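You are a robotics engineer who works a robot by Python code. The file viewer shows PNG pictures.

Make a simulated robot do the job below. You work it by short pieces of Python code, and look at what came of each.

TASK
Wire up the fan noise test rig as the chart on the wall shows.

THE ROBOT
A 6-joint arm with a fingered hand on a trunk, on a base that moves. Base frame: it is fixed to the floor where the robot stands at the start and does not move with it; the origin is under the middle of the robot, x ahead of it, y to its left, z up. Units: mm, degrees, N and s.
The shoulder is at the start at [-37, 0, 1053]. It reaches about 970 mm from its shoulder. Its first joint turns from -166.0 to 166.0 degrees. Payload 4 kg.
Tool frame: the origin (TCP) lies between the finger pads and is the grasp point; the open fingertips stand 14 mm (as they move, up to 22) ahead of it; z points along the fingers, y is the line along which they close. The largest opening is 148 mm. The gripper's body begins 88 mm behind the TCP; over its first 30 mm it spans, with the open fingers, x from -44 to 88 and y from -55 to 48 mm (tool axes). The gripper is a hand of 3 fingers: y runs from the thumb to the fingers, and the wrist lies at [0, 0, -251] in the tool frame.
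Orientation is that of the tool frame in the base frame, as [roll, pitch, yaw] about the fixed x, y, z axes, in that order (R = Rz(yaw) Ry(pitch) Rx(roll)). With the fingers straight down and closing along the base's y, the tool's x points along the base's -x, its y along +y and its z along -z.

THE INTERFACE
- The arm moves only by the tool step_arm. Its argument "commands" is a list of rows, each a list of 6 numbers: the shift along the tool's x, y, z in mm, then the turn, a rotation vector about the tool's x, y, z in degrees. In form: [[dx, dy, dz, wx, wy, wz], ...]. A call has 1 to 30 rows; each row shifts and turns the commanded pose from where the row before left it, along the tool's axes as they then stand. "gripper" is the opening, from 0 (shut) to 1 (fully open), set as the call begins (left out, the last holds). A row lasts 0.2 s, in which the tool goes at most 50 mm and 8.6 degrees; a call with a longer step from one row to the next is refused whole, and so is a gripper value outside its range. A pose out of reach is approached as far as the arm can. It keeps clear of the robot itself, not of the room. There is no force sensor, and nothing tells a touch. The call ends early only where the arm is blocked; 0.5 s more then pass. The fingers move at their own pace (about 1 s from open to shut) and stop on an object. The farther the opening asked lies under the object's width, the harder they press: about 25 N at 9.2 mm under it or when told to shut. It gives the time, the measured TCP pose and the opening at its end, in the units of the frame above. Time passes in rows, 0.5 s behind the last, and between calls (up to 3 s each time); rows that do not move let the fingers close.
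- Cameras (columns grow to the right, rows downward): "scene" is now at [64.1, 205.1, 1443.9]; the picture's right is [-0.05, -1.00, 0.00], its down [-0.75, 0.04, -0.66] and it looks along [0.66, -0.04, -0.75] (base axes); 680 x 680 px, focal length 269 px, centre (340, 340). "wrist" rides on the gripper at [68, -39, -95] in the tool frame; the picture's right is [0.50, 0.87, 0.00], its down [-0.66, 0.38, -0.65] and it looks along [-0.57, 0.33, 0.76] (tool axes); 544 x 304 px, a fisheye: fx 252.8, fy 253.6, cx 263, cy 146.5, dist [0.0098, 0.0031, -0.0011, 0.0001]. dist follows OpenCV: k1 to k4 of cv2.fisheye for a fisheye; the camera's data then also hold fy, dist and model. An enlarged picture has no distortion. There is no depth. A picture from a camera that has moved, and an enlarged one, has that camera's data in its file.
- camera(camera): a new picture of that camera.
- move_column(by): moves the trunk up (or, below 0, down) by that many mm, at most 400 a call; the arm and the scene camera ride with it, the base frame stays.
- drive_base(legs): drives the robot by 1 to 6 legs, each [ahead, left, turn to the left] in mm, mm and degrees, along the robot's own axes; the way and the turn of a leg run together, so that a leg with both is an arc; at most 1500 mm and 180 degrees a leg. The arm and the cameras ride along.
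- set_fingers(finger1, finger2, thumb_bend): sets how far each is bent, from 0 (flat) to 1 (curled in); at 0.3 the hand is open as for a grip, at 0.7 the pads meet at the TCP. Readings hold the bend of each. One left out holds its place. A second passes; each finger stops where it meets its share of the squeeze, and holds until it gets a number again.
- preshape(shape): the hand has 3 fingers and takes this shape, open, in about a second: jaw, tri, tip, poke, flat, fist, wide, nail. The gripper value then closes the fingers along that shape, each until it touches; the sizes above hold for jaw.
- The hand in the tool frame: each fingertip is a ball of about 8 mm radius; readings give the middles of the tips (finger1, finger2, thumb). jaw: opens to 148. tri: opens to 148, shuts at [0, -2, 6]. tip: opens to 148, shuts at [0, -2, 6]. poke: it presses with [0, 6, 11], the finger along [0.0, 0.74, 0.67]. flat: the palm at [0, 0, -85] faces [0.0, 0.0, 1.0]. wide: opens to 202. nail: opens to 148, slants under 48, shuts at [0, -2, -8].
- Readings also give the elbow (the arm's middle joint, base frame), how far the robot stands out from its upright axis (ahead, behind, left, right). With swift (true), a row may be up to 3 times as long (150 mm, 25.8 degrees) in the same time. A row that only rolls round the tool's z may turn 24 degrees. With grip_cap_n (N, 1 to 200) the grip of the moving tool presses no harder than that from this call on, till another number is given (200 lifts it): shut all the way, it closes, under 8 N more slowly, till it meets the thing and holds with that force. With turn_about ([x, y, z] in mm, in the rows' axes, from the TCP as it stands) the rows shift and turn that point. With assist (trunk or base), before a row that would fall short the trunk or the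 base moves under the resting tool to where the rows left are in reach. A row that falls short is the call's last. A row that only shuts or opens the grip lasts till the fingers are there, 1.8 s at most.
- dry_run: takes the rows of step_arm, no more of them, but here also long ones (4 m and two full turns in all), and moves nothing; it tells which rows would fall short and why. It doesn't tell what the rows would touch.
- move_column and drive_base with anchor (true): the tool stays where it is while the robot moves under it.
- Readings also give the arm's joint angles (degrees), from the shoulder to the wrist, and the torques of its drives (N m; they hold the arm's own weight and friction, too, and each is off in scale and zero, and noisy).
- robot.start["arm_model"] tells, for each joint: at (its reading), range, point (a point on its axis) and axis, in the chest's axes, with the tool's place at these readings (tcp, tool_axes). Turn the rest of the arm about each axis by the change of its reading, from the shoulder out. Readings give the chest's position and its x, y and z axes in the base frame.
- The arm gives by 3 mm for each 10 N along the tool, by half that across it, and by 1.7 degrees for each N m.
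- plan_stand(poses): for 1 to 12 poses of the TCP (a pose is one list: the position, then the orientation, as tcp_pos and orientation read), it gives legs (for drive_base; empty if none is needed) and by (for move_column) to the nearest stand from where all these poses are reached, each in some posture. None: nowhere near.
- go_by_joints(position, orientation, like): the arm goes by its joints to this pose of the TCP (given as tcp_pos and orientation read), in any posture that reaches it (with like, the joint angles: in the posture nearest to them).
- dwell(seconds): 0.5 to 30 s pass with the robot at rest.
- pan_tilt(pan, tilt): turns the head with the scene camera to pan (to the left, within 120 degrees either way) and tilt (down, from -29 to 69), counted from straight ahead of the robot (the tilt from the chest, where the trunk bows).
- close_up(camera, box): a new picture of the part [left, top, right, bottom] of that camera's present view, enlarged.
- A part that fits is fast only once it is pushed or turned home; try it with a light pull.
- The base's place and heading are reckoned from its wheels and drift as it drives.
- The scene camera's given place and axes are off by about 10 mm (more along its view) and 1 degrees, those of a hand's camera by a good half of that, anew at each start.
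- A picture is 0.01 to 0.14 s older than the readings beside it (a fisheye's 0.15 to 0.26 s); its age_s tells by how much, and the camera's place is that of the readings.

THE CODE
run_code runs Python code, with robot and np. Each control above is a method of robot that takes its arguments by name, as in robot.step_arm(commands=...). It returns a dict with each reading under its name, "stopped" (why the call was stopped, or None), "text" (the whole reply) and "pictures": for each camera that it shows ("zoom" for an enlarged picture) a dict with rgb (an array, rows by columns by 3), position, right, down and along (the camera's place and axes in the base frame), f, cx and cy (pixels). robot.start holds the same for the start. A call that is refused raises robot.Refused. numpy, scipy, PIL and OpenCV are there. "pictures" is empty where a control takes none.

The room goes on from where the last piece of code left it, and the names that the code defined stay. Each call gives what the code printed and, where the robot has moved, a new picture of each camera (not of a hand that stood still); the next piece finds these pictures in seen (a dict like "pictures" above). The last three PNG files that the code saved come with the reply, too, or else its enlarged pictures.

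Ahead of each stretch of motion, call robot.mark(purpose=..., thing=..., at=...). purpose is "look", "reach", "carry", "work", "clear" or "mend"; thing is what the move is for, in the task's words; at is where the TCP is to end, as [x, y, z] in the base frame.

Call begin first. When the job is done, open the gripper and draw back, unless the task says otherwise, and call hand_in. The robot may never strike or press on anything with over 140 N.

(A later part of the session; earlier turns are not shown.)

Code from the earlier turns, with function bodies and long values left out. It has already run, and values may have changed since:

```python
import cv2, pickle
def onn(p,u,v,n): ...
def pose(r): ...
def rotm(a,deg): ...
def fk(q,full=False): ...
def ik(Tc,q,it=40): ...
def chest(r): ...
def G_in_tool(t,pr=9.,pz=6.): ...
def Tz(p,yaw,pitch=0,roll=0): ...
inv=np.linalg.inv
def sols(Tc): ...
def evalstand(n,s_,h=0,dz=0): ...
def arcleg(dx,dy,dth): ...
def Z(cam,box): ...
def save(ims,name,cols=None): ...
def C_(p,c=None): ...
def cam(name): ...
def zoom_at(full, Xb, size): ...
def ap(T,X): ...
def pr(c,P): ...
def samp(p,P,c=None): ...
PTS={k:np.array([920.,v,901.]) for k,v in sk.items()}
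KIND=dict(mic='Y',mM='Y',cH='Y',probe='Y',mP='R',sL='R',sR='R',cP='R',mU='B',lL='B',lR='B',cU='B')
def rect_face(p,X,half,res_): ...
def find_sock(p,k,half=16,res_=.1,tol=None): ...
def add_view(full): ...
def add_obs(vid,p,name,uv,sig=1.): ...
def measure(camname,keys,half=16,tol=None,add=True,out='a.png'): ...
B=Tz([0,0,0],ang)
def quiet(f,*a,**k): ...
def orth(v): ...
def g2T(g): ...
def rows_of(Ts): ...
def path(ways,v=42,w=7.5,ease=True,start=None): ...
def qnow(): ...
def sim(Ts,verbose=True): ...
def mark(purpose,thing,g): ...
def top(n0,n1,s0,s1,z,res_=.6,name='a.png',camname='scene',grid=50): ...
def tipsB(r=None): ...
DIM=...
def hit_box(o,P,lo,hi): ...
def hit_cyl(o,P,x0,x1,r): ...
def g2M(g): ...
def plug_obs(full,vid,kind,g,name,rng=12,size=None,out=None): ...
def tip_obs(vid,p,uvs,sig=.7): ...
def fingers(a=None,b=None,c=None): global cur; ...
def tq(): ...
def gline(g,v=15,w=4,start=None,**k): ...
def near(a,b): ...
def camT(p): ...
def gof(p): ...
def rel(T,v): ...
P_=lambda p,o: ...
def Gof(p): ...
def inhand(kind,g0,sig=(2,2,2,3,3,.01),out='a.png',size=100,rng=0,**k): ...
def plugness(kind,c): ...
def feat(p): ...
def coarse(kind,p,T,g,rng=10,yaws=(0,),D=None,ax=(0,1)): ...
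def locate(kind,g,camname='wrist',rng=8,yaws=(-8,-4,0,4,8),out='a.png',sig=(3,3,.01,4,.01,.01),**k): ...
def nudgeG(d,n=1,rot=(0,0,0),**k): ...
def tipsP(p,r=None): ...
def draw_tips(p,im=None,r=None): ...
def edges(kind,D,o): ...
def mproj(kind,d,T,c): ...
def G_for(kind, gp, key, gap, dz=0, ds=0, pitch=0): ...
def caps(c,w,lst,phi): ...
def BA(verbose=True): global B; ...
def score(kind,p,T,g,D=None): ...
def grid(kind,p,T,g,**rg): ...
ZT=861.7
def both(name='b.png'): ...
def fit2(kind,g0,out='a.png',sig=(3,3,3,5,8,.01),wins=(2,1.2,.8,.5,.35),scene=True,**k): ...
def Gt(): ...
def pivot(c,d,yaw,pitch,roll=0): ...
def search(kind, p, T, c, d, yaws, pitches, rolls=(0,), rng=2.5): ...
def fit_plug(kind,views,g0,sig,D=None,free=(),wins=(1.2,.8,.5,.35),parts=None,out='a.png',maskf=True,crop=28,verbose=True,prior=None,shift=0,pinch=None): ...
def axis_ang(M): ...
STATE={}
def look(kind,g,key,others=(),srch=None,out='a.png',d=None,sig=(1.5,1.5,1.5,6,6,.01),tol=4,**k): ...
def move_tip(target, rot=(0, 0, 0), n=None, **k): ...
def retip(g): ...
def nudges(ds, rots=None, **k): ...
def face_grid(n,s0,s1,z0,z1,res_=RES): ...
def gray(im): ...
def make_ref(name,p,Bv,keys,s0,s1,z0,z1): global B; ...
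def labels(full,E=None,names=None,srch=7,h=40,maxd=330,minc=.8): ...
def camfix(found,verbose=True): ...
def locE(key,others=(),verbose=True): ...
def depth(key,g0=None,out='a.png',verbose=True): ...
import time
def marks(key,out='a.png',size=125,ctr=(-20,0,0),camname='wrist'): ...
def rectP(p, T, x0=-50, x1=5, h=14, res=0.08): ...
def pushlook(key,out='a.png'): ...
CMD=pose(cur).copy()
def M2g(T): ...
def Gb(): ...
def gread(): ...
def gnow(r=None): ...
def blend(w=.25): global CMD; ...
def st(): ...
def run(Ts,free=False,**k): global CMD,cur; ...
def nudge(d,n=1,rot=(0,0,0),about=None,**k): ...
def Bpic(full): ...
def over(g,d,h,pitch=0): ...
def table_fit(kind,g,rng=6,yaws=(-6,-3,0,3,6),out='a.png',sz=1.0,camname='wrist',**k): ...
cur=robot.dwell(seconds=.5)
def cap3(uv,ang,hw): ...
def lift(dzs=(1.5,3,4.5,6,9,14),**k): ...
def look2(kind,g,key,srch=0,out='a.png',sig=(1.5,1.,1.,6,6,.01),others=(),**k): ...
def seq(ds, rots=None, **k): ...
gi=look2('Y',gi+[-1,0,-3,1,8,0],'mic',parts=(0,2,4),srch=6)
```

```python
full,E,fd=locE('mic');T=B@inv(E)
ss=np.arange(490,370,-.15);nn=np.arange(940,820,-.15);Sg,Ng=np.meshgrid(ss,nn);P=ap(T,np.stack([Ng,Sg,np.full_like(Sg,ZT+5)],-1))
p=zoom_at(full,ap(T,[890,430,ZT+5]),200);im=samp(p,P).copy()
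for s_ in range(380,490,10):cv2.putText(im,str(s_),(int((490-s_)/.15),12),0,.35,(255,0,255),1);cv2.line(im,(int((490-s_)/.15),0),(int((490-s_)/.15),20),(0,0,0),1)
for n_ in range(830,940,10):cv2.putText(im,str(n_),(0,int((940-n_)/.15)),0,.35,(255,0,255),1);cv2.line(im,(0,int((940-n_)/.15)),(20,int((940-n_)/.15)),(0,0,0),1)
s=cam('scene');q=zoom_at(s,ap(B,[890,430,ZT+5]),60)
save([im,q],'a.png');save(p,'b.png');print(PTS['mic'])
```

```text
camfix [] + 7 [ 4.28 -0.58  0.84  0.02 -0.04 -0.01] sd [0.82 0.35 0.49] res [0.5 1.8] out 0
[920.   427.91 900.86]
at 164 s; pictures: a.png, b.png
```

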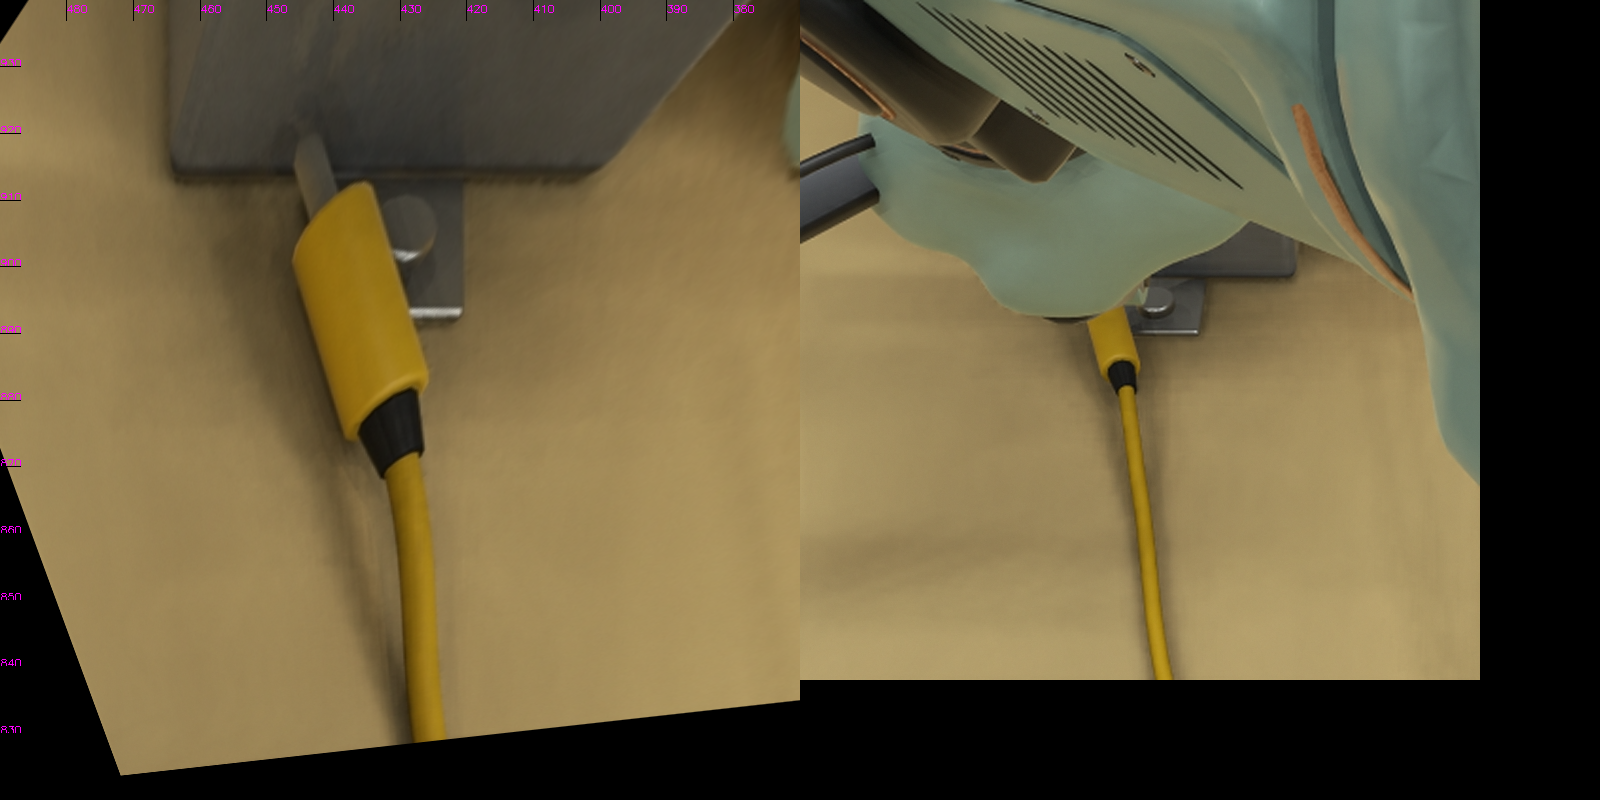

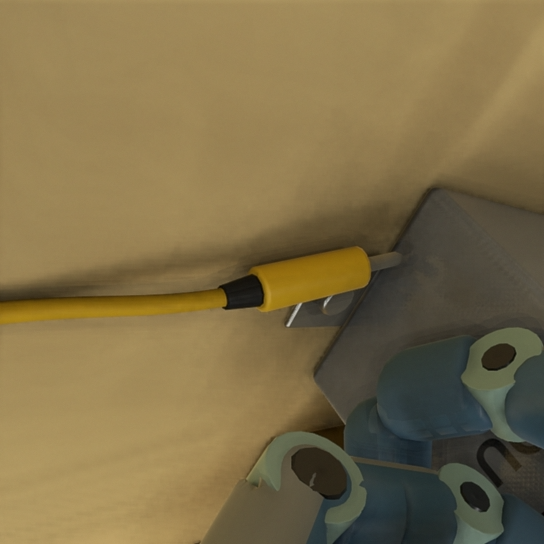

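```python
p=zoom_at(full,ap(T,[892,436,ZT+5]),100)
g,D,ims=fit_plug('Y',[(p,T)],[906,440,ZT+5,16,0,0],(3,3,2,5,4,.01),wins=(2,1.2,.8,.5,.35),out='a.png')
off=(E@inv(B)@Gof(full))[:3,3]-Gb()[:3,3];print(off)
gY=g.copy();gY[:3]-=off
```

```text
Y g [903.29 441.66 868.4   18.3   -1.36   0.  ] sd [0.29 0.14 0.21 0.39 0.37 0.01] n 79 med 0.59 {} 
[ 1.08 -1.14  0.06]
at 164 s; pictures: a.png
```

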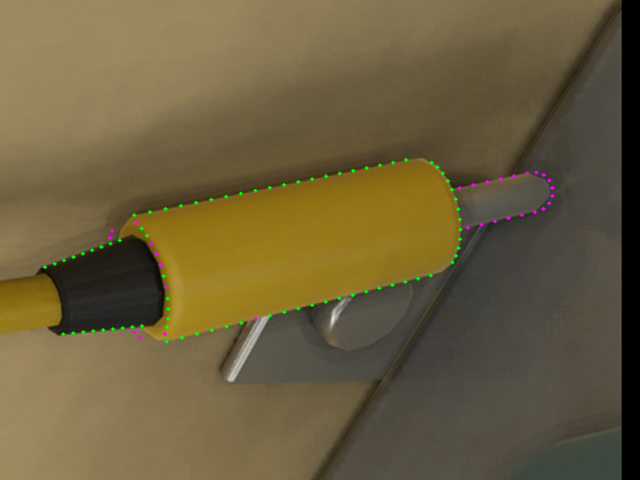

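```python
gY=np.array([903.5,442,866.7,18.3,0,0]);gh=over(gY,22,27)
mark('mend','second plug of the yellow cable',over(gY,22,4))
Ts=path([[884,432,910,6,-10],gh],v=20,w=8);sim(Ts)
run(Ts,gripper=.095,grip_cap_n=30,free=True)
fingers(None,1.0,None)
g1=table_fit('Y',gY,rng=4,sz=1.5,sp=2)
```

```text
sim ok True n 5 end [-28.  44.  50. -10.  56.  12.   0.] min [-32.  37.  50. -41.  38.  12.   0.] max [-28.  44.  66. -10.  56.  56.   0.] min|J6| 38.0 maxstep [ 1.  3.  5. 10.  5. 12.]
t 165.3 G [882.5 435.4 893.8  18.3   0.    0.1] read-cmd [-0.3  0.9  0.2 -0.   0.2  0.1] q [-28  43  50 -10  56  12] tips [[13.2, 7.5, -7.6], [-12.9, 6.1, -8.5], [0.0, -15.2, -7.9]] [0.72, 0.71, 0.59]
t 166.5 G [882.5 435.4 893.8  18.3   0.    0.1] read-cmd [ 0.1  1.1 -0.1 -0.1 -0.   0. ] q [-28  44  50 -10  56  12] tips [[14.0, 7.3, -7.8], [-13.3, 8.0, -7.5], [-0.1, 28.5, -37.4]] [0.71, 0.71, 1.0]
tips in G [[2.0, 14.0, -1.6], [2.7, -13.3, -1.7], [11.8, -0.1, 33.4]]
Y g [902.22 441.43 868.06  17.18  -0.34   0.  ] sd [0.44 0.43 0.59 1.07 1.47 0.01] n 56 med 0.36 {} 
in G [ 20.62  -0.47 -25.7   -1.1   -0.39  -0.05]
at 167 s; pictures: scene, wrist, a.png
```

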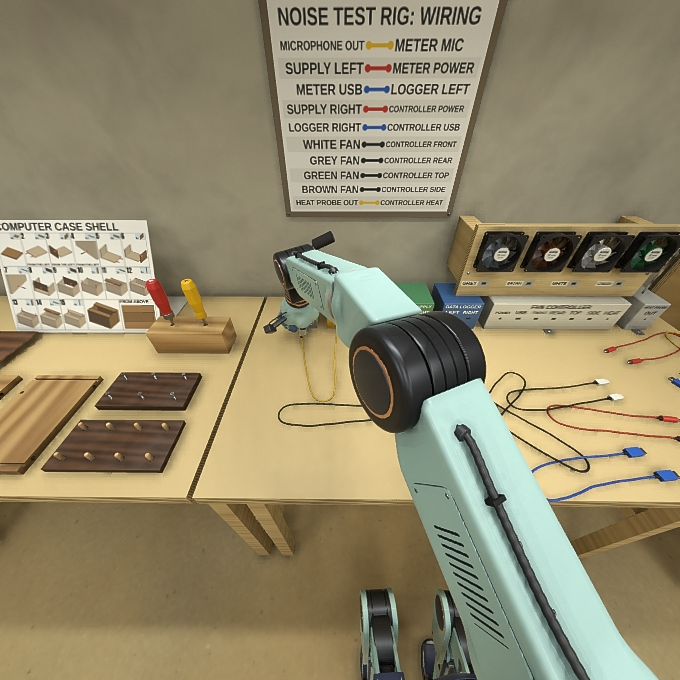

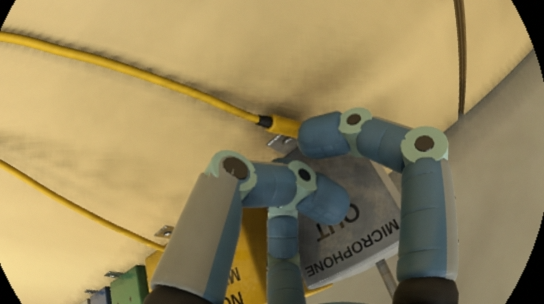

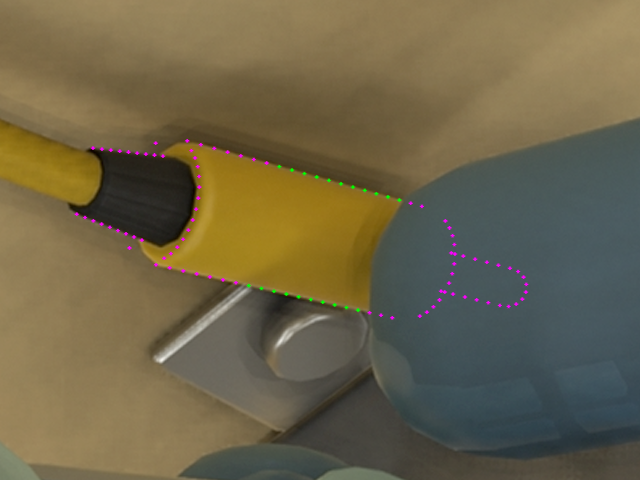

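```python
tq()
g=over(g1,22,0);g[2]=871.4;g[3]=18;g[:2]+=[.2,-.4]
gline(g,v=10);tq()
gi,p=inhand('Y',[22,0,-4.5,0,0,0],out='a.png',parts=(0,2,4))
```

```text
tq [ -2.06 -24.24  -7.81  -0.01  -0.36   0.06]
t 167.8 G [881.4 434.5 871.4  18.    0.    0. ] read-cmd [-0.4  1.4 -1.5 -0.2  0.   0.1] q [-27  44  53 -10  53  13] tips [[13.5, 7.4, -8.3], [-13.3, 8.0, -7.5], [-0.8, 27.5, -41.1]] [0.71, 0.71, 1.0]
tq [ -2.43 -22.74  -7.16   0.04  -0.12   0.06]
Y g [21.96 -1.37 -5.24 -5.03  3.58  0.  ] sd [0.44 0.31 0.27 0.33 0.37 0.01] n 51 med 0.32 {}
at 168 s; pictures: scene, wrist, a.png
```

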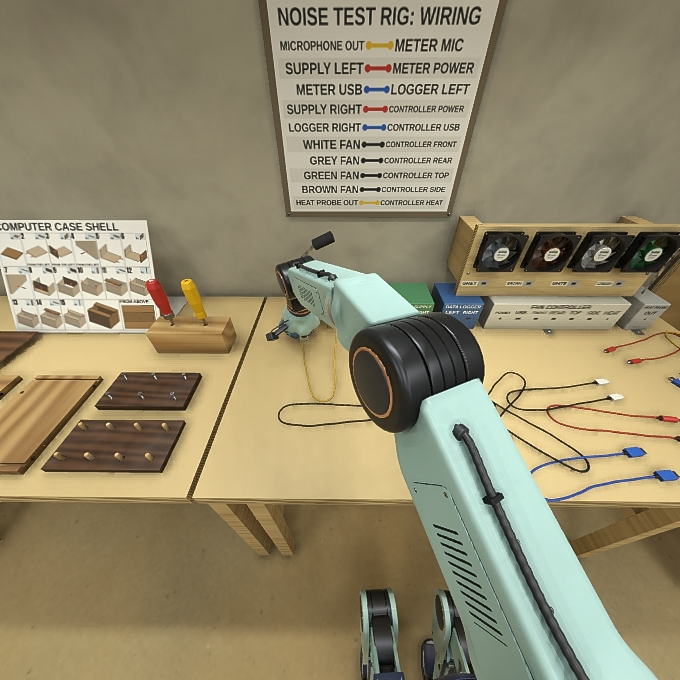

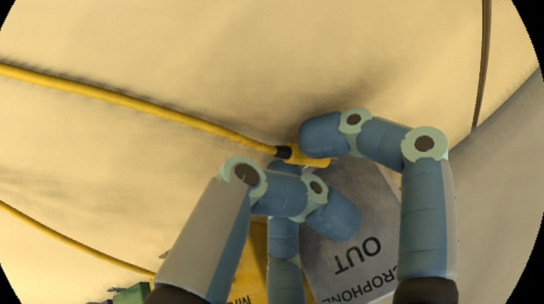

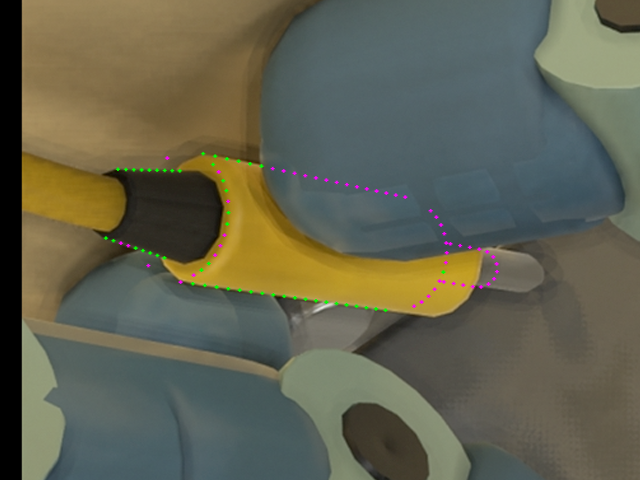

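```python
def score2(kind,p,T,g,parts=(0,1,2,3,4)):
    uv,nr,V,sc,part=mproj(kind,DIM[kind],T@g2M(g),C_(p));F=feat(p);V=V&np.isin(part,parts)
    S=lambda A,o:cv2.remap(A,*(uv[V]+o*nr[V]-.5).astype('f4').T[:,None],1)[0]
    fi=S(p['fing'].astype('f4'),-.9*sc);e=np.sqrt(np.linalg.norm(S(F,.35*sc)-S(F,-.35*sc),axis=1))
    return (e*(1-fi)+2.*fi).mean()
def mfit(kind,p,T,g0,sig,n=14,out='a.png',parts=None,seed=0,verbose=True,**k):
    rs=np.random.RandomState(seed);sig=np.array(sig,float);g0=np.array(g0,float);parts=parts or ((0,1,2,4) if kind in'YR' else (0,1,2,3,4))
    C=[g0]+[g0+rs.randn(6)*sig*(sig>.02) for _ in range(400)];S=[score2(kind,p,T,g,parts) for g in C];best=None
    for i in list(np.argsort(S)[::-1][:n-1])+[0]:
        g,D,ims=fit_plug(kind,[(p,T)],C[i],sig*1.5,prior=g0,wins=(1.2,.8,.5,.35,.3),parts=parts,out=None,verbose=False,**k);s_=score2(kind,p,T,g,parts)-.04*(((g-g0)/sig)**2).sum()
        if best is None or s_>best[0]:best=(s_,g,ims[0],p['Mx'],D)
    p['Mx']=best[3];p['im']=best[2]
    if out:save(best[2],out)
    if verbose:print(kind,'g',best[1].round(2),'score',round(best[0],2),'sd',np.sqrt(np.diag(best[4]['cov'])).round(2))
    return best[1]
def hand_fit(kind,g0,sig=(2,1,1.5,4,4,.01),**k):
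    full=cam('wrist');G=Gof(full);p=zoom_at(full,ap(G@g2M(g0),[-8,0,0]),115);return mfit(kind,p,G,g0,sig,**k)
t0=time.time();gi=hand_fit('Y',[23,0,-4,0,0,0]);print(time.time()-t0)
```

```text
Y g [22.45  1.27 -2.7  -1.9   0.51  0.  ] score 7.34 sd [0.51 0.32 0.28 0.28 0.32 0.02]
9.766874551773071
at 168 s; pictures: a.png
```

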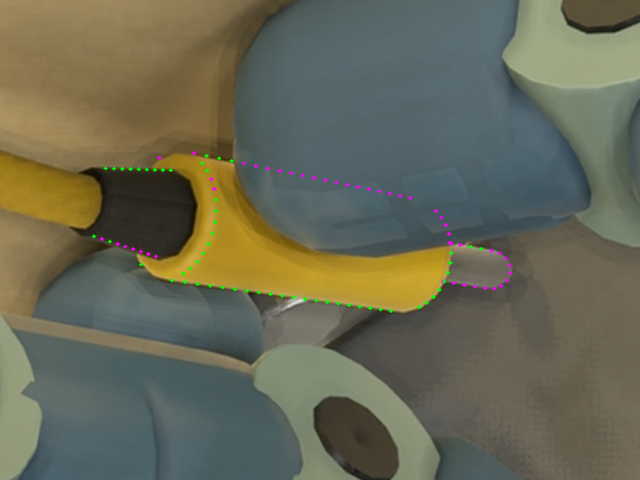

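```python
fingers(.97,None,.97);tq()
mark('carry','second plug of the yellow cable to MICROPHONE OUT',np.r_[PTS['mic']+[-48,2,10],0,0,0])
T0=gnow()
run([CMD]+[g2T(T0+d) for d in np.array([[0,0,2,0,0,0],[0,0,4,0,0,0],[-1,0,8,0,0,0],[-4,-1,16,-4,0,0],[-8,-3,26,-9,0,0],[-12,-4,34,-14,0,0],[-14,-4.5,37,-17,0,0]])],free=True);tq();print(ap(inv(Gt()),np.array(cur['fingertips'])).round(1).tolist())
gi=hand_fit('Y',[22,0,-9,0,-3,0],sig=(2,1,2,4,6,.01))
```

```text
t 169.0 G [881.4 434.5 871.4  18.    0.    0. ] read-cmd [-0.5  1.6 -1.2 -0.2  0.   0.1] q [-27  44  53 -10  53  13] tips [[11.4, 0.7, -10.3], [-8.8, 2.8, -8.8], [-0.3, 27.6, -38.9]] [0.74, 0.74, 1.0]
tips in G [[-5.1, 11.4, -1.5], [-2.6, -8.8, -2.2], [10.4, -0.3, 34.5]]
tq [ -1.95 -22.56  -6.34   0.08  -0.03   0.07]
t 170.8 G [867.3 429.7 908.    1.    0.   -0. ] read-cmd [-0.3 -0.9 -1.1 -0.  -0.  -0.1] q [-30  41  53 -18  59  35] tips [[11.4, 0.7, -10.3], [-8.8, 2.8, -8.8], [-0.3, 27.6, -38.9]] [0.74, 0.74, 1.0]
tq [ -2.48 -23.92  -7.84  -0.19  -0.27   0.07]
[[-5.1, 11.4, -1.5], [-2.6, -8.8, -2.2], [10.4, -0.3, 34.5]]
Y g [17.65  0.34 -5.03  1.08  0.05  0.  ] score 5.69 sd [0.49 0.34 0.3  0.36 0.38 0.02]
at 171 s; pictures: scene, wrist, a.png
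```

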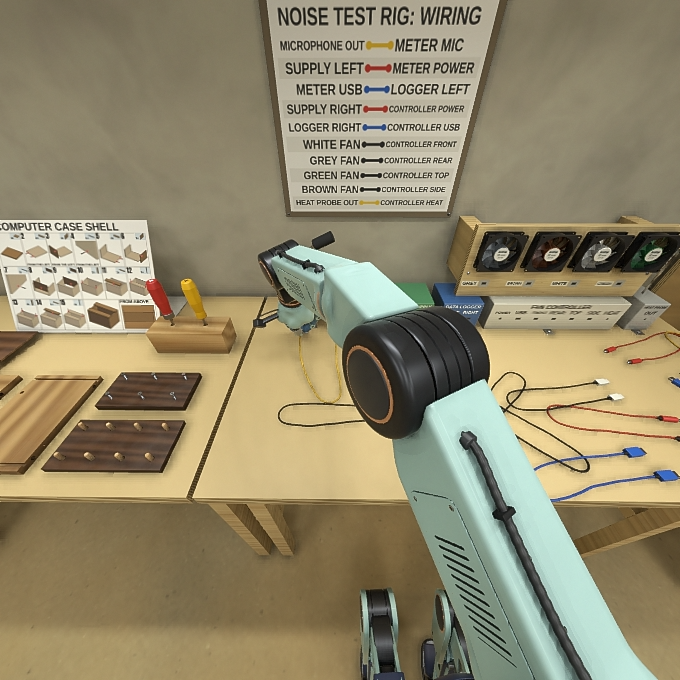

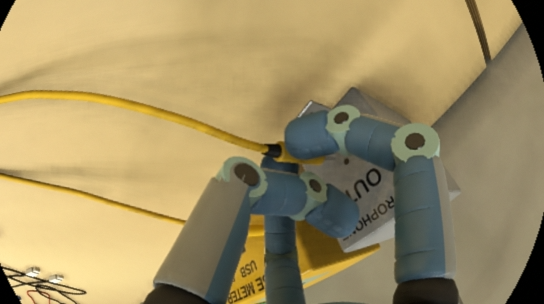

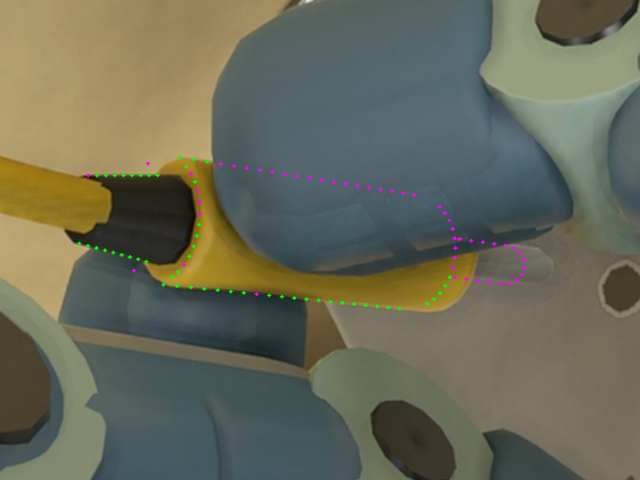

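```python
def look2(kind,g,key,out='a.png',sig=(1.5,1.,1.5,4,4,.01),others=(),n=8,**k):
    full,E,fd=locE(key,others,verbose=True);G=Gof(full);p=zoom_at(full,ap(G@g2M(g),[-8,0,0]),115);L=DIM[kind]
    g=mfit(kind,p,G,g,sig,n=n,out=None,**k)
    GB=E@inv(B)@G;M=GB@g2M(g);tip=ap(M,[L['Lp']-L.get('c',0),0,0])-PTS[key];e=M2g(M)[3:]
    tp=ap(inv(Gt()),np.array(cur['fingertips']))[:2].mean(0);q=ap(inv(g2M(g)),tp)
    print('tip-socket',tip.round(2),'plug ypr',e.round(1),'G',(GB[:3,3]-PTS[key]).round(1),'vis-cmd',(GB[:3,3]-Gb()[:3,3]).round(1),'pinch in plug',q.round(1))
    im=p['im'];c=C_(p);Mx=p['Mx']
    for X,col in((ap(B@inv(E),PTS[key]),(0,255,255)),(ap(B@inv(E),PTS[key]+tip*[0,1,1]),(255,0,0))):
        cv2.drawMarker(im,tuple(int(round(v)) for v in Mx@np.r_[pr(c,X)-.5,1]),col,0,12,1)
    if out:save(im,out)
    STATE.update(g=g,tip=tip,GB=GB,M=M,fd=fd,E=E,p=p,ang=e,key=key,q=q);return g
gi=look2('Y',[18,1.5,-2.5,0,-4,0],'mic',sig=(2,1.5,2,5,6,.01),n=14)
```

```text
camfix ['mic'] + 14 [ 4.06 -2.39  0.14 -0.04 -0.07  0.36] sd [0.7  0.24 0.5 ] res [0.7 1.2] out 0
Y g [17.12  2.72 -2.85  4.59 -3.07  0.  ] score 6.09 sd [0.45 0.29 0.26 0.38 0.39 0.02]
tip-socket [-20.46   4.06   3.49] plug ypr [ 5.9 -3.1 -0.3] G [-49.5  -0.3   5.7] vis-cmd [ 3.2 -2.1 -1.5] pinch in plug [-20.9   0.3   2.1]
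at 171 s; pictures: a.png
```

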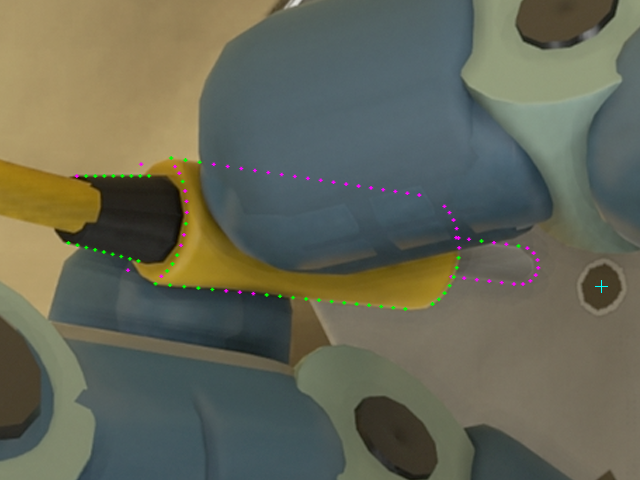

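```python
mark('work','yellow plug into MICROPHONE OUT',gnow()+[28,0,-2,-5.9,2,0])
move_tip([-4.5,0,0],rot=(0,2.3,-5.9),n=3)
gi=look2('Y',gi,'mic',sig=(1,.7,.7,2,2,.01),n=4)
```

```text
move [15.78 -1.06 -2.32]
t 171.8 G [883.1 428.7 905.7  -4.9   2.3  -0.1] read-cmd [-0.9  1.  -0.6 -0.1 -0.3 -0.2] q [-30  48  39 -17  68  38] tips [[11.4, 0.7, -10.3], [-8.8, 2.8, -8.8], [-0.3, 27.6, -38.9]] [0.74, 0.74, 1.0]
camfix ['mic'] + 18 [-0.36 -2.15 -0.36 -0.07 -0.08  0.88] sd [0.7  0.17 0.47] res [0.6 2.5] out 0
Y g [17.18  2.73 -2.75  5.19 -3.93  0.  ] score 6.26 sd [0.45 0.28 0.26 0.44 0.45 0.02]
tip-socket [-8.31  0.81  2.37] plug ypr [ 1.  -2.1 -0.1] G [-37.6  -0.9   5.3] vis-cmd [-0.7 -1.6  0.4] pinch in plug [-21.    0.5   2.3]
at 172 s; pictures: scene, wrist, a.png
```

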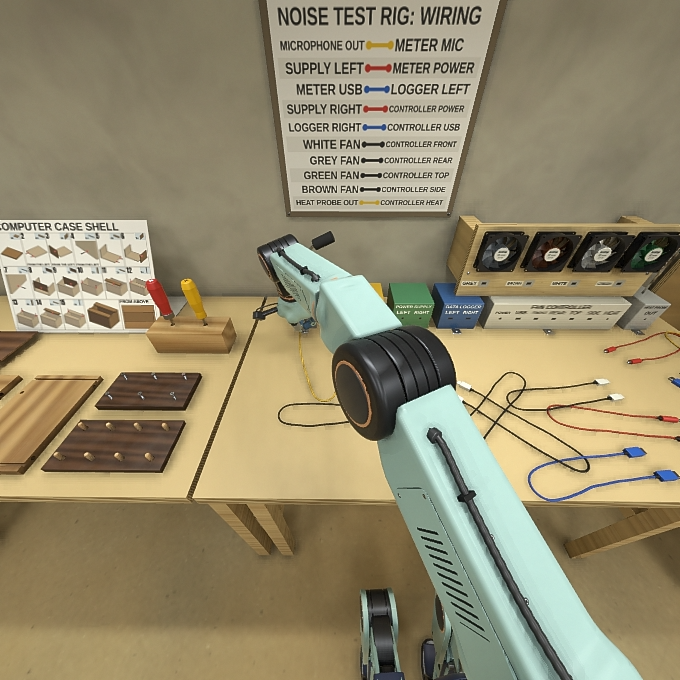

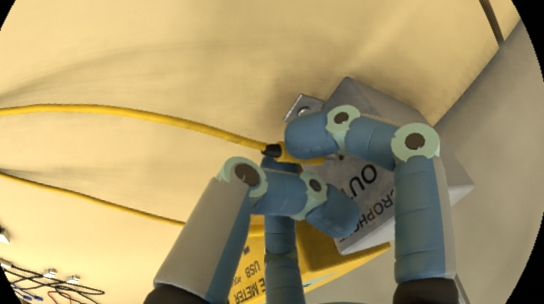

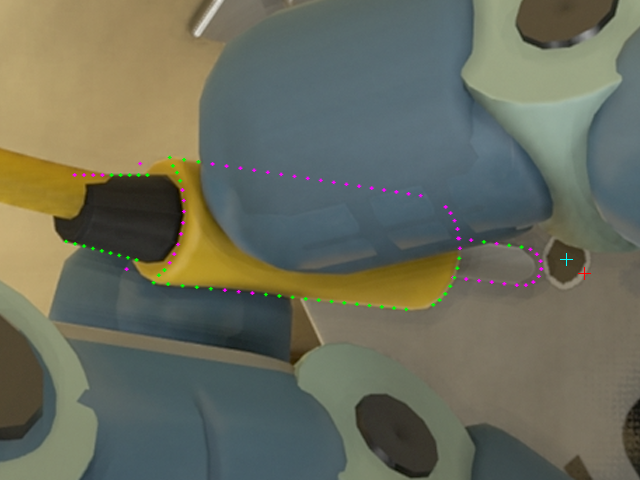

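```python
seq([[3,-.2,-1.7],[2.5,0,0],[2,0,0],[2,0,.2],[2,0,.3]]);tq()
gi=look2('Y',gi,'mic',sig=(1.5,.7,.7,2.5,2.5,.01),n=6,parts=(0,2,4))
```

```text
t 173.2 G [894.6 428.5 904.5  -4.9   2.3  -0.1] read-cmd [-2.1  1.4  0.3 -0.  -0.4 -0.1] q [-29  51  32 -16  71  36] tips [[11.4, 0.7, -10.3], [-8.8, 1.1, -9.4], [-0.3, 27.6, -38.9]] [0.74, 0.75, 1.0]
tq [ -0.38 -26.58  -8.62  -0.65  -0.98   0.03]
camfix [] + 18 [ 1.09 -0.7   1.04  0.14  0.05 -0.12] sd [0.67 0.15 0.46] res [0.4 1.2] out 0
Y g [15.86  2.91 -3.36  4.69 -2.15  0.  ] score 7.11 sd [0.44 0.29 0.26 0.35 0.37 0.02]
tip-socket [2.55 0.65 0.68] plug ypr [-0.4 -0.3  0. ] G [-25.4  -0.8   4.5] vis-cmd [-0.  -1.3  0.8] pinch in plug [-20.6   0.1   2.2]
at 173 s; pictures: scene, wrist, a.png
```

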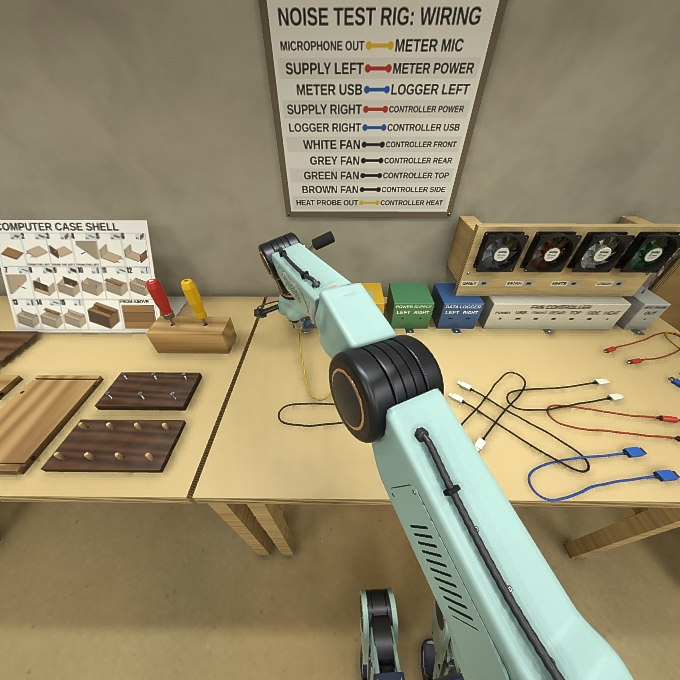

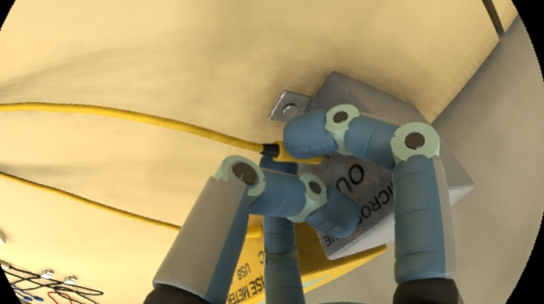

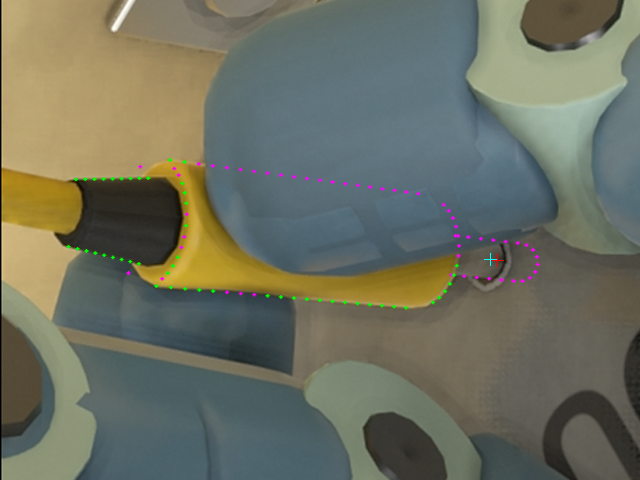

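```python
seq([[2.2,0,0],[2.2,0,0],[2.2,0,0],[2,0,0]],[(0,-1,0)]*4);tq()
depth('mic')
```

```text
t 174.5 G [903.2 428.5 904.5  -4.9  -1.7   0.2] read-cmd [-3.5  1.1 -0.1 -0.  -0.2 -0.2] q [-30  49  38 -19  65  38] tips [[10.8, -2.3, -10.9], [-9.4, -1.1, -9.6], [0.3, 26.4, -40.2]] [0.75, 0.75, 1.0]
tq [  0.18 -26.18 -10.52  -1.04  -2.02   0.03]
gap 5.18 g [-5.18  0.78  0.38 -0.41 -1.28  0.  ] score 6.4 G [-18.93  -0.09   4.53] tips [[-26.0, 11.4, 2.3], [-26.1, -8.9, 1.5]] nlab 12
at 174 s; pictures: scene, wrist, a.png
```

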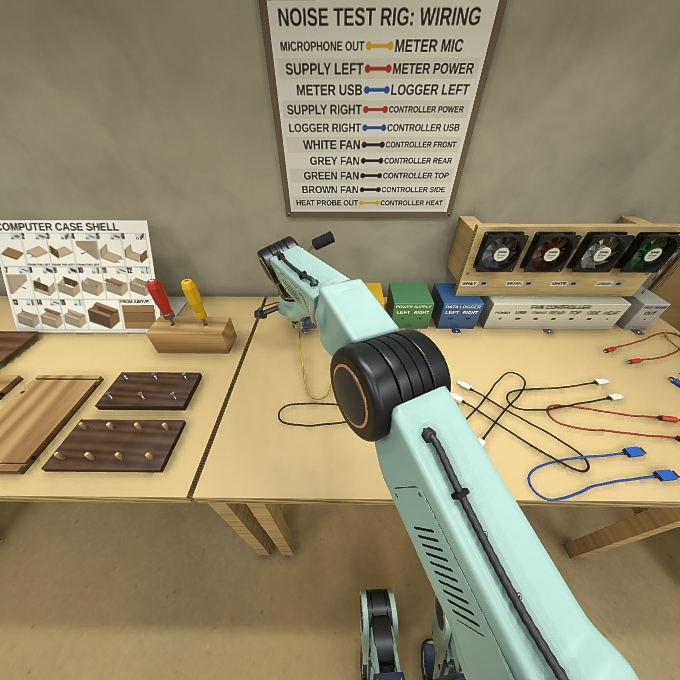

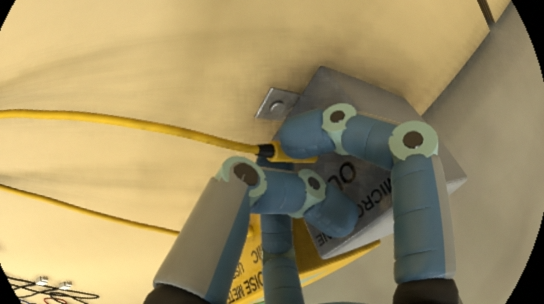

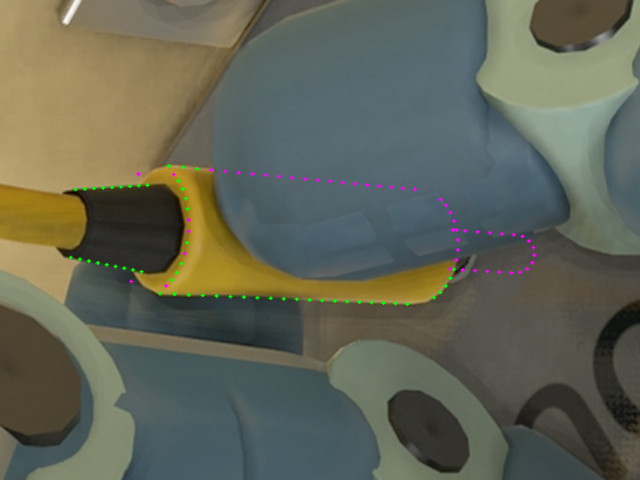

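```python
nudge([10,0,0],n=6,rot=(0,-16,0),about=[-7,0,-3]);tq()
depth('mic')
```

```text
t 176.0 G [912.  428.5 906.3  -5.2 -17.6   1.7] read-cmd [-3.6  1.  -0.1 -0.4  0.2 -0.4] q [-32  40  61 -39  42  58] tips [[11.1, -3.9, -11.7], [-9.6, -2.8, -11.2], [0.3, 26.6, -42.0]] [0.76, 0.76, 1.0]
tq [  0.96 -26.56 -11.94  -1.76  -2.2    0.11]
gap -1.57 g [ 1.57  0.58  0.25  1.88 -4.38  0.  ] score 5.6 G [-9.82 -0.9   4.67] tips [[-17.7, 11.0, 0.3], [-18.4, -9.7, 0.1]] nlab 6
at 176 s; pictures: scene, wrist, a.png
```

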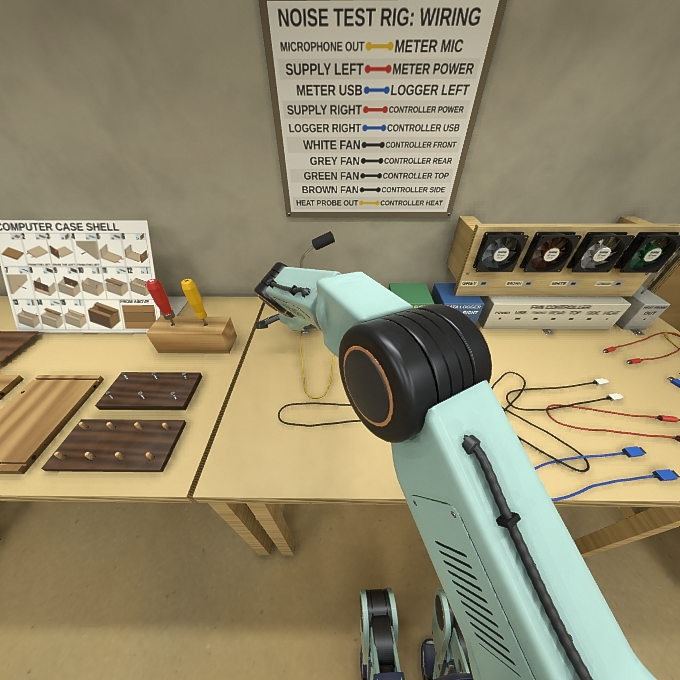

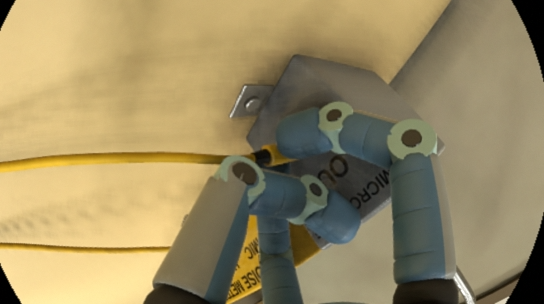

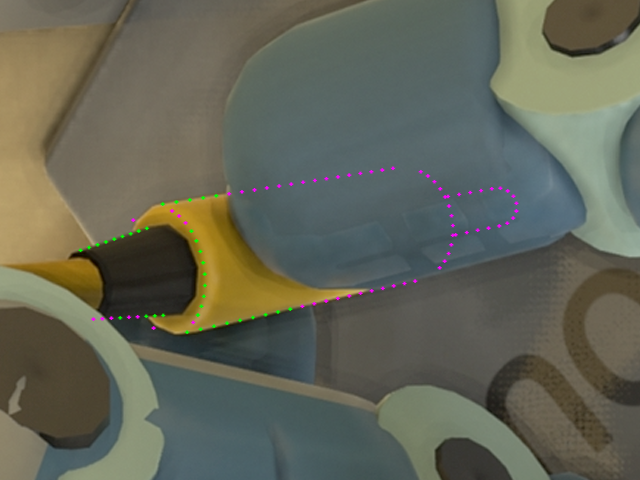

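```python
g=gnow();gend=np.r_[g[:3]+[-50,0,48],-3,-2,0]
mark('clear','yellow plug in MICROPHONE OUT',gend)
nudge([-7,0,0]);tq()
g=gnow()
run([CMD,g2T(g+[-6,0,18,0,2,0]),g2T(g+[-24,0,36,1,8,-1]),g2T(gend)],gripper=.2,free=True)
depth('mic')
```

```text
t 176.6 G [905.  428.5 906.3  -5.2 -17.6   1.7] read-cmd [-0.5  0.3 -1.5  0.1  0.1 -0.5] q [-32  39  63 -40  41  59] tips [[12.5, -0.7, -9.5], [-9.6, -1.2, -10.0], [0.3, 26.6, -42.0]] [0.74, 0.75, 1.0]
tq [ -1.31 -24.48  -9.61  -0.66  -0.85   0.05]
t 177.8 G [862.  428.6 954.1  -3.1  -2.1  -0.1] read-cmd [-0.1  0.3 -0.6 -0.3 -0.2 -0.2] q [-32  38  51 -21  63  40] tips [[19.9, 11.7, -8.1], [-18.9, 10.5, -8.3], [0.1, -21.1, -8.7]] [0.67, 0.67, 0.56]
gap -0.16 g [ 0.16  0.1  -0.33  0.73 -2.07  0.  ] score 7.7 G [-55.46   0.08  54.21] tips [[-48.3, 19.6, 54.5], [-51.8, -19.1, 54.5]] nlab 27
at 178 s; pictures: scene, wrist, a.png
```

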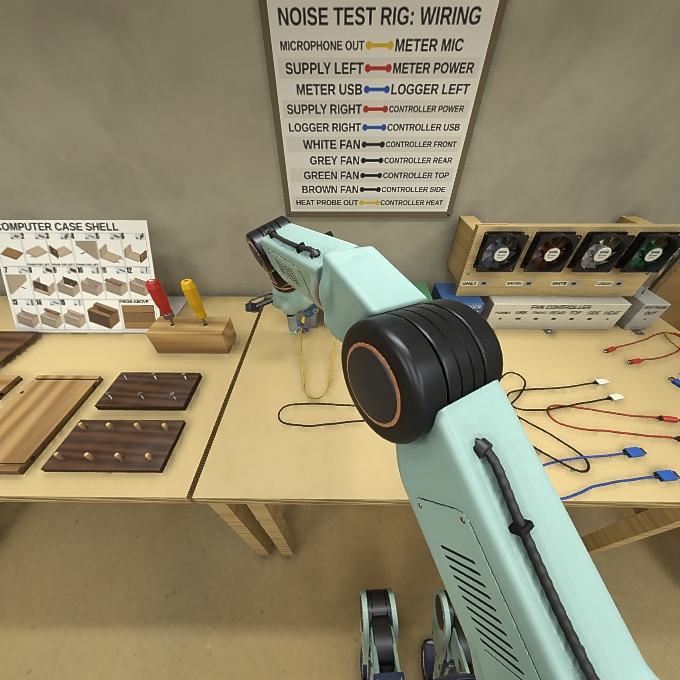

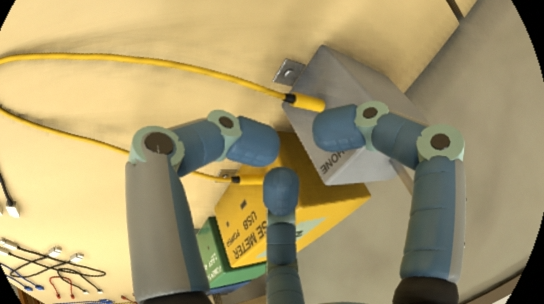

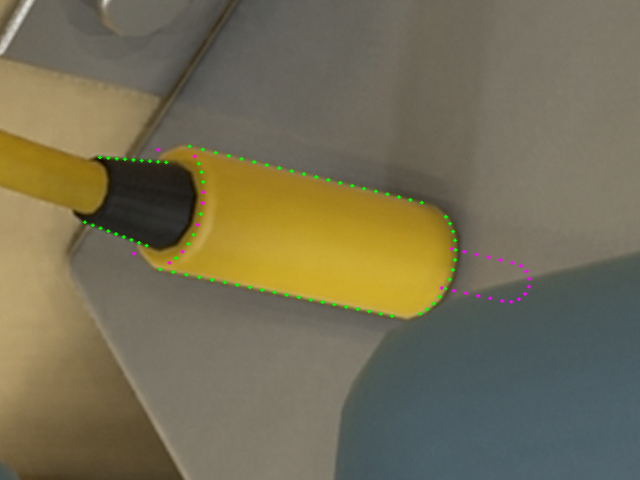

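```python
top(460,960,-660,200,ZT+4,0.6,'a.png'); print({k:v.round(1).tolist() for k,v in PTS.items()}); print(KIND)
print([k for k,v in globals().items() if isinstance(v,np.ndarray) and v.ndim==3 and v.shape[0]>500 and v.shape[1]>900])
import os;print(os.listdir('.'))
```

```text
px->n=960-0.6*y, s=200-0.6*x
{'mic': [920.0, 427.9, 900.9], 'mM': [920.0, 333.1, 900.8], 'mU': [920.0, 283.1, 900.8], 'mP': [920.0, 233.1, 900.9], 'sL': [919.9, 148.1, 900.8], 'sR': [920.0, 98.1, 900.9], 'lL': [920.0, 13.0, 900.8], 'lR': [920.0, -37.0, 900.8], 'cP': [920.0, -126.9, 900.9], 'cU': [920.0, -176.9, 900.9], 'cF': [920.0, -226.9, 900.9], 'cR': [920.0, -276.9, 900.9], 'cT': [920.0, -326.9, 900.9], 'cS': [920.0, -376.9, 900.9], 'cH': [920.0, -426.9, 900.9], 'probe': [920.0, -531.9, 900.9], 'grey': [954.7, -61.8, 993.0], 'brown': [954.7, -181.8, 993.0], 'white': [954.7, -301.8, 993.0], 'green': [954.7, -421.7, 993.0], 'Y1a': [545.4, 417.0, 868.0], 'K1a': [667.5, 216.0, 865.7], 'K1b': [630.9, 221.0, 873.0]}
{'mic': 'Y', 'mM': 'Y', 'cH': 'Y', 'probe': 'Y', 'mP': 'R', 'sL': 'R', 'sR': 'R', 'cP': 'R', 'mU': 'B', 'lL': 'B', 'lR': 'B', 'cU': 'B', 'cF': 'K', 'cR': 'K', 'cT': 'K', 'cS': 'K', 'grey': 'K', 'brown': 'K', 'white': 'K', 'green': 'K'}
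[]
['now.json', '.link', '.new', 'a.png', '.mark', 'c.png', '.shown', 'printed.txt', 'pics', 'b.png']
at 178 s; pictures: a.png
```

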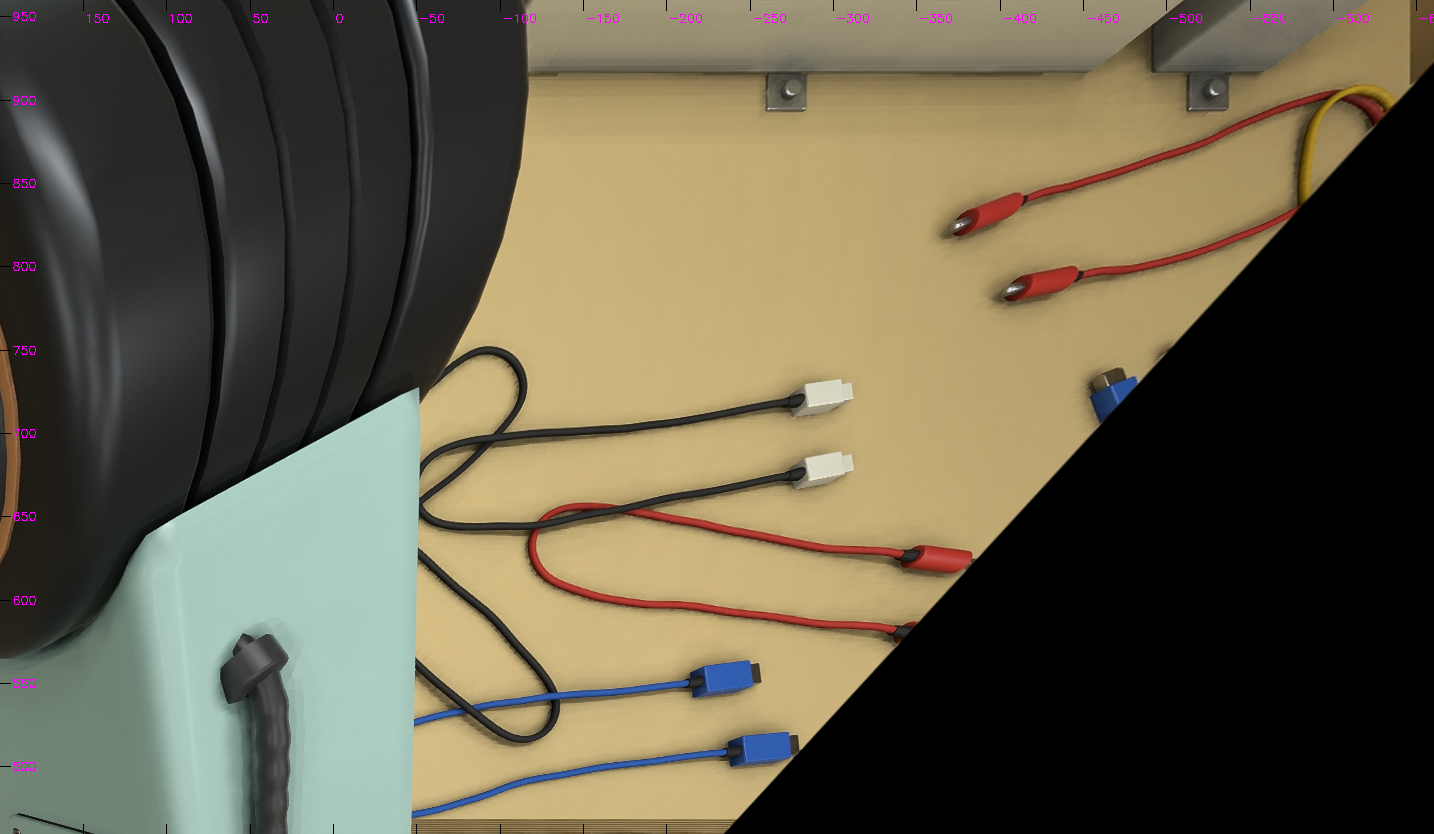

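```python
def front(kind,n,s,h):
    L=DIM[kind]['L'];return np.array([n+L/2*np.cos(np.radians(h)),s+L/2*np.sin(np.radians(h)),ZT+DIM[kind]['H']/2,h,0,0])
gR=front('R',582,-354,-96);gh=over(gR,22,52)
Ts=path([[790,330,962,-12],[640,-120,955,-65],gh],v=48,w=8)
ok,Q=sim(Ts)
if ok:
    mark('reach','first plug of the red cable',over(gR,22,5))
    run(Ts,gripper=.118,grip_cap_n=30,free=True)
    fingers(None,1.0,None)
    full=cam('wrist');p=zoom_at(full,ap(Bpic(full)@g2M(gR),[-10,0,0]),120);save(p,'a.png')
```

```text
sim ok True n 19 end [46. 23. 88. -9. 49. 56.  0.] min [-32.  -0.  51. -23.  44.  39.   0.] max [ 46.  38. 111.  -9.  63.  56.   0.] min|J6| 44.0 maxstep [ 6.  7. 12.  2.  3.  3.]
t 182.1 G [ 582.5 -346.   920.3  -96.    -0.     0. ] read-cmd [-0.9  0.3  1.9  0.   0.   0. ] q [47 22 88 -9 49 56] tips [[15.2, 9.7, -8.1], [-14.2, 7.4, -8.0], [-0.3, -16.3, -8.8]] [0.71, 0.71, 0.59]
t 183.2 G [ 582.5 -346.   920.3  -96.    -0.     0. ] read-cmd [-0.9  0.8  2.1  0.1  0.   0. ] q [47 22 88 -9 49 56] tips [[15.2, 9.7, -8.1], [-14.2, 7.4, -8.0], [-0.2, 25.3, -35.6]] [0.71, 0.71, 0.96]
tips in G [[4.1, 15.2, -0.5], [2.0, -14.2, -1.4], [9.4, -0.2, 30.7]]
at 183 s; pictures: scene, wrist, a.png
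```

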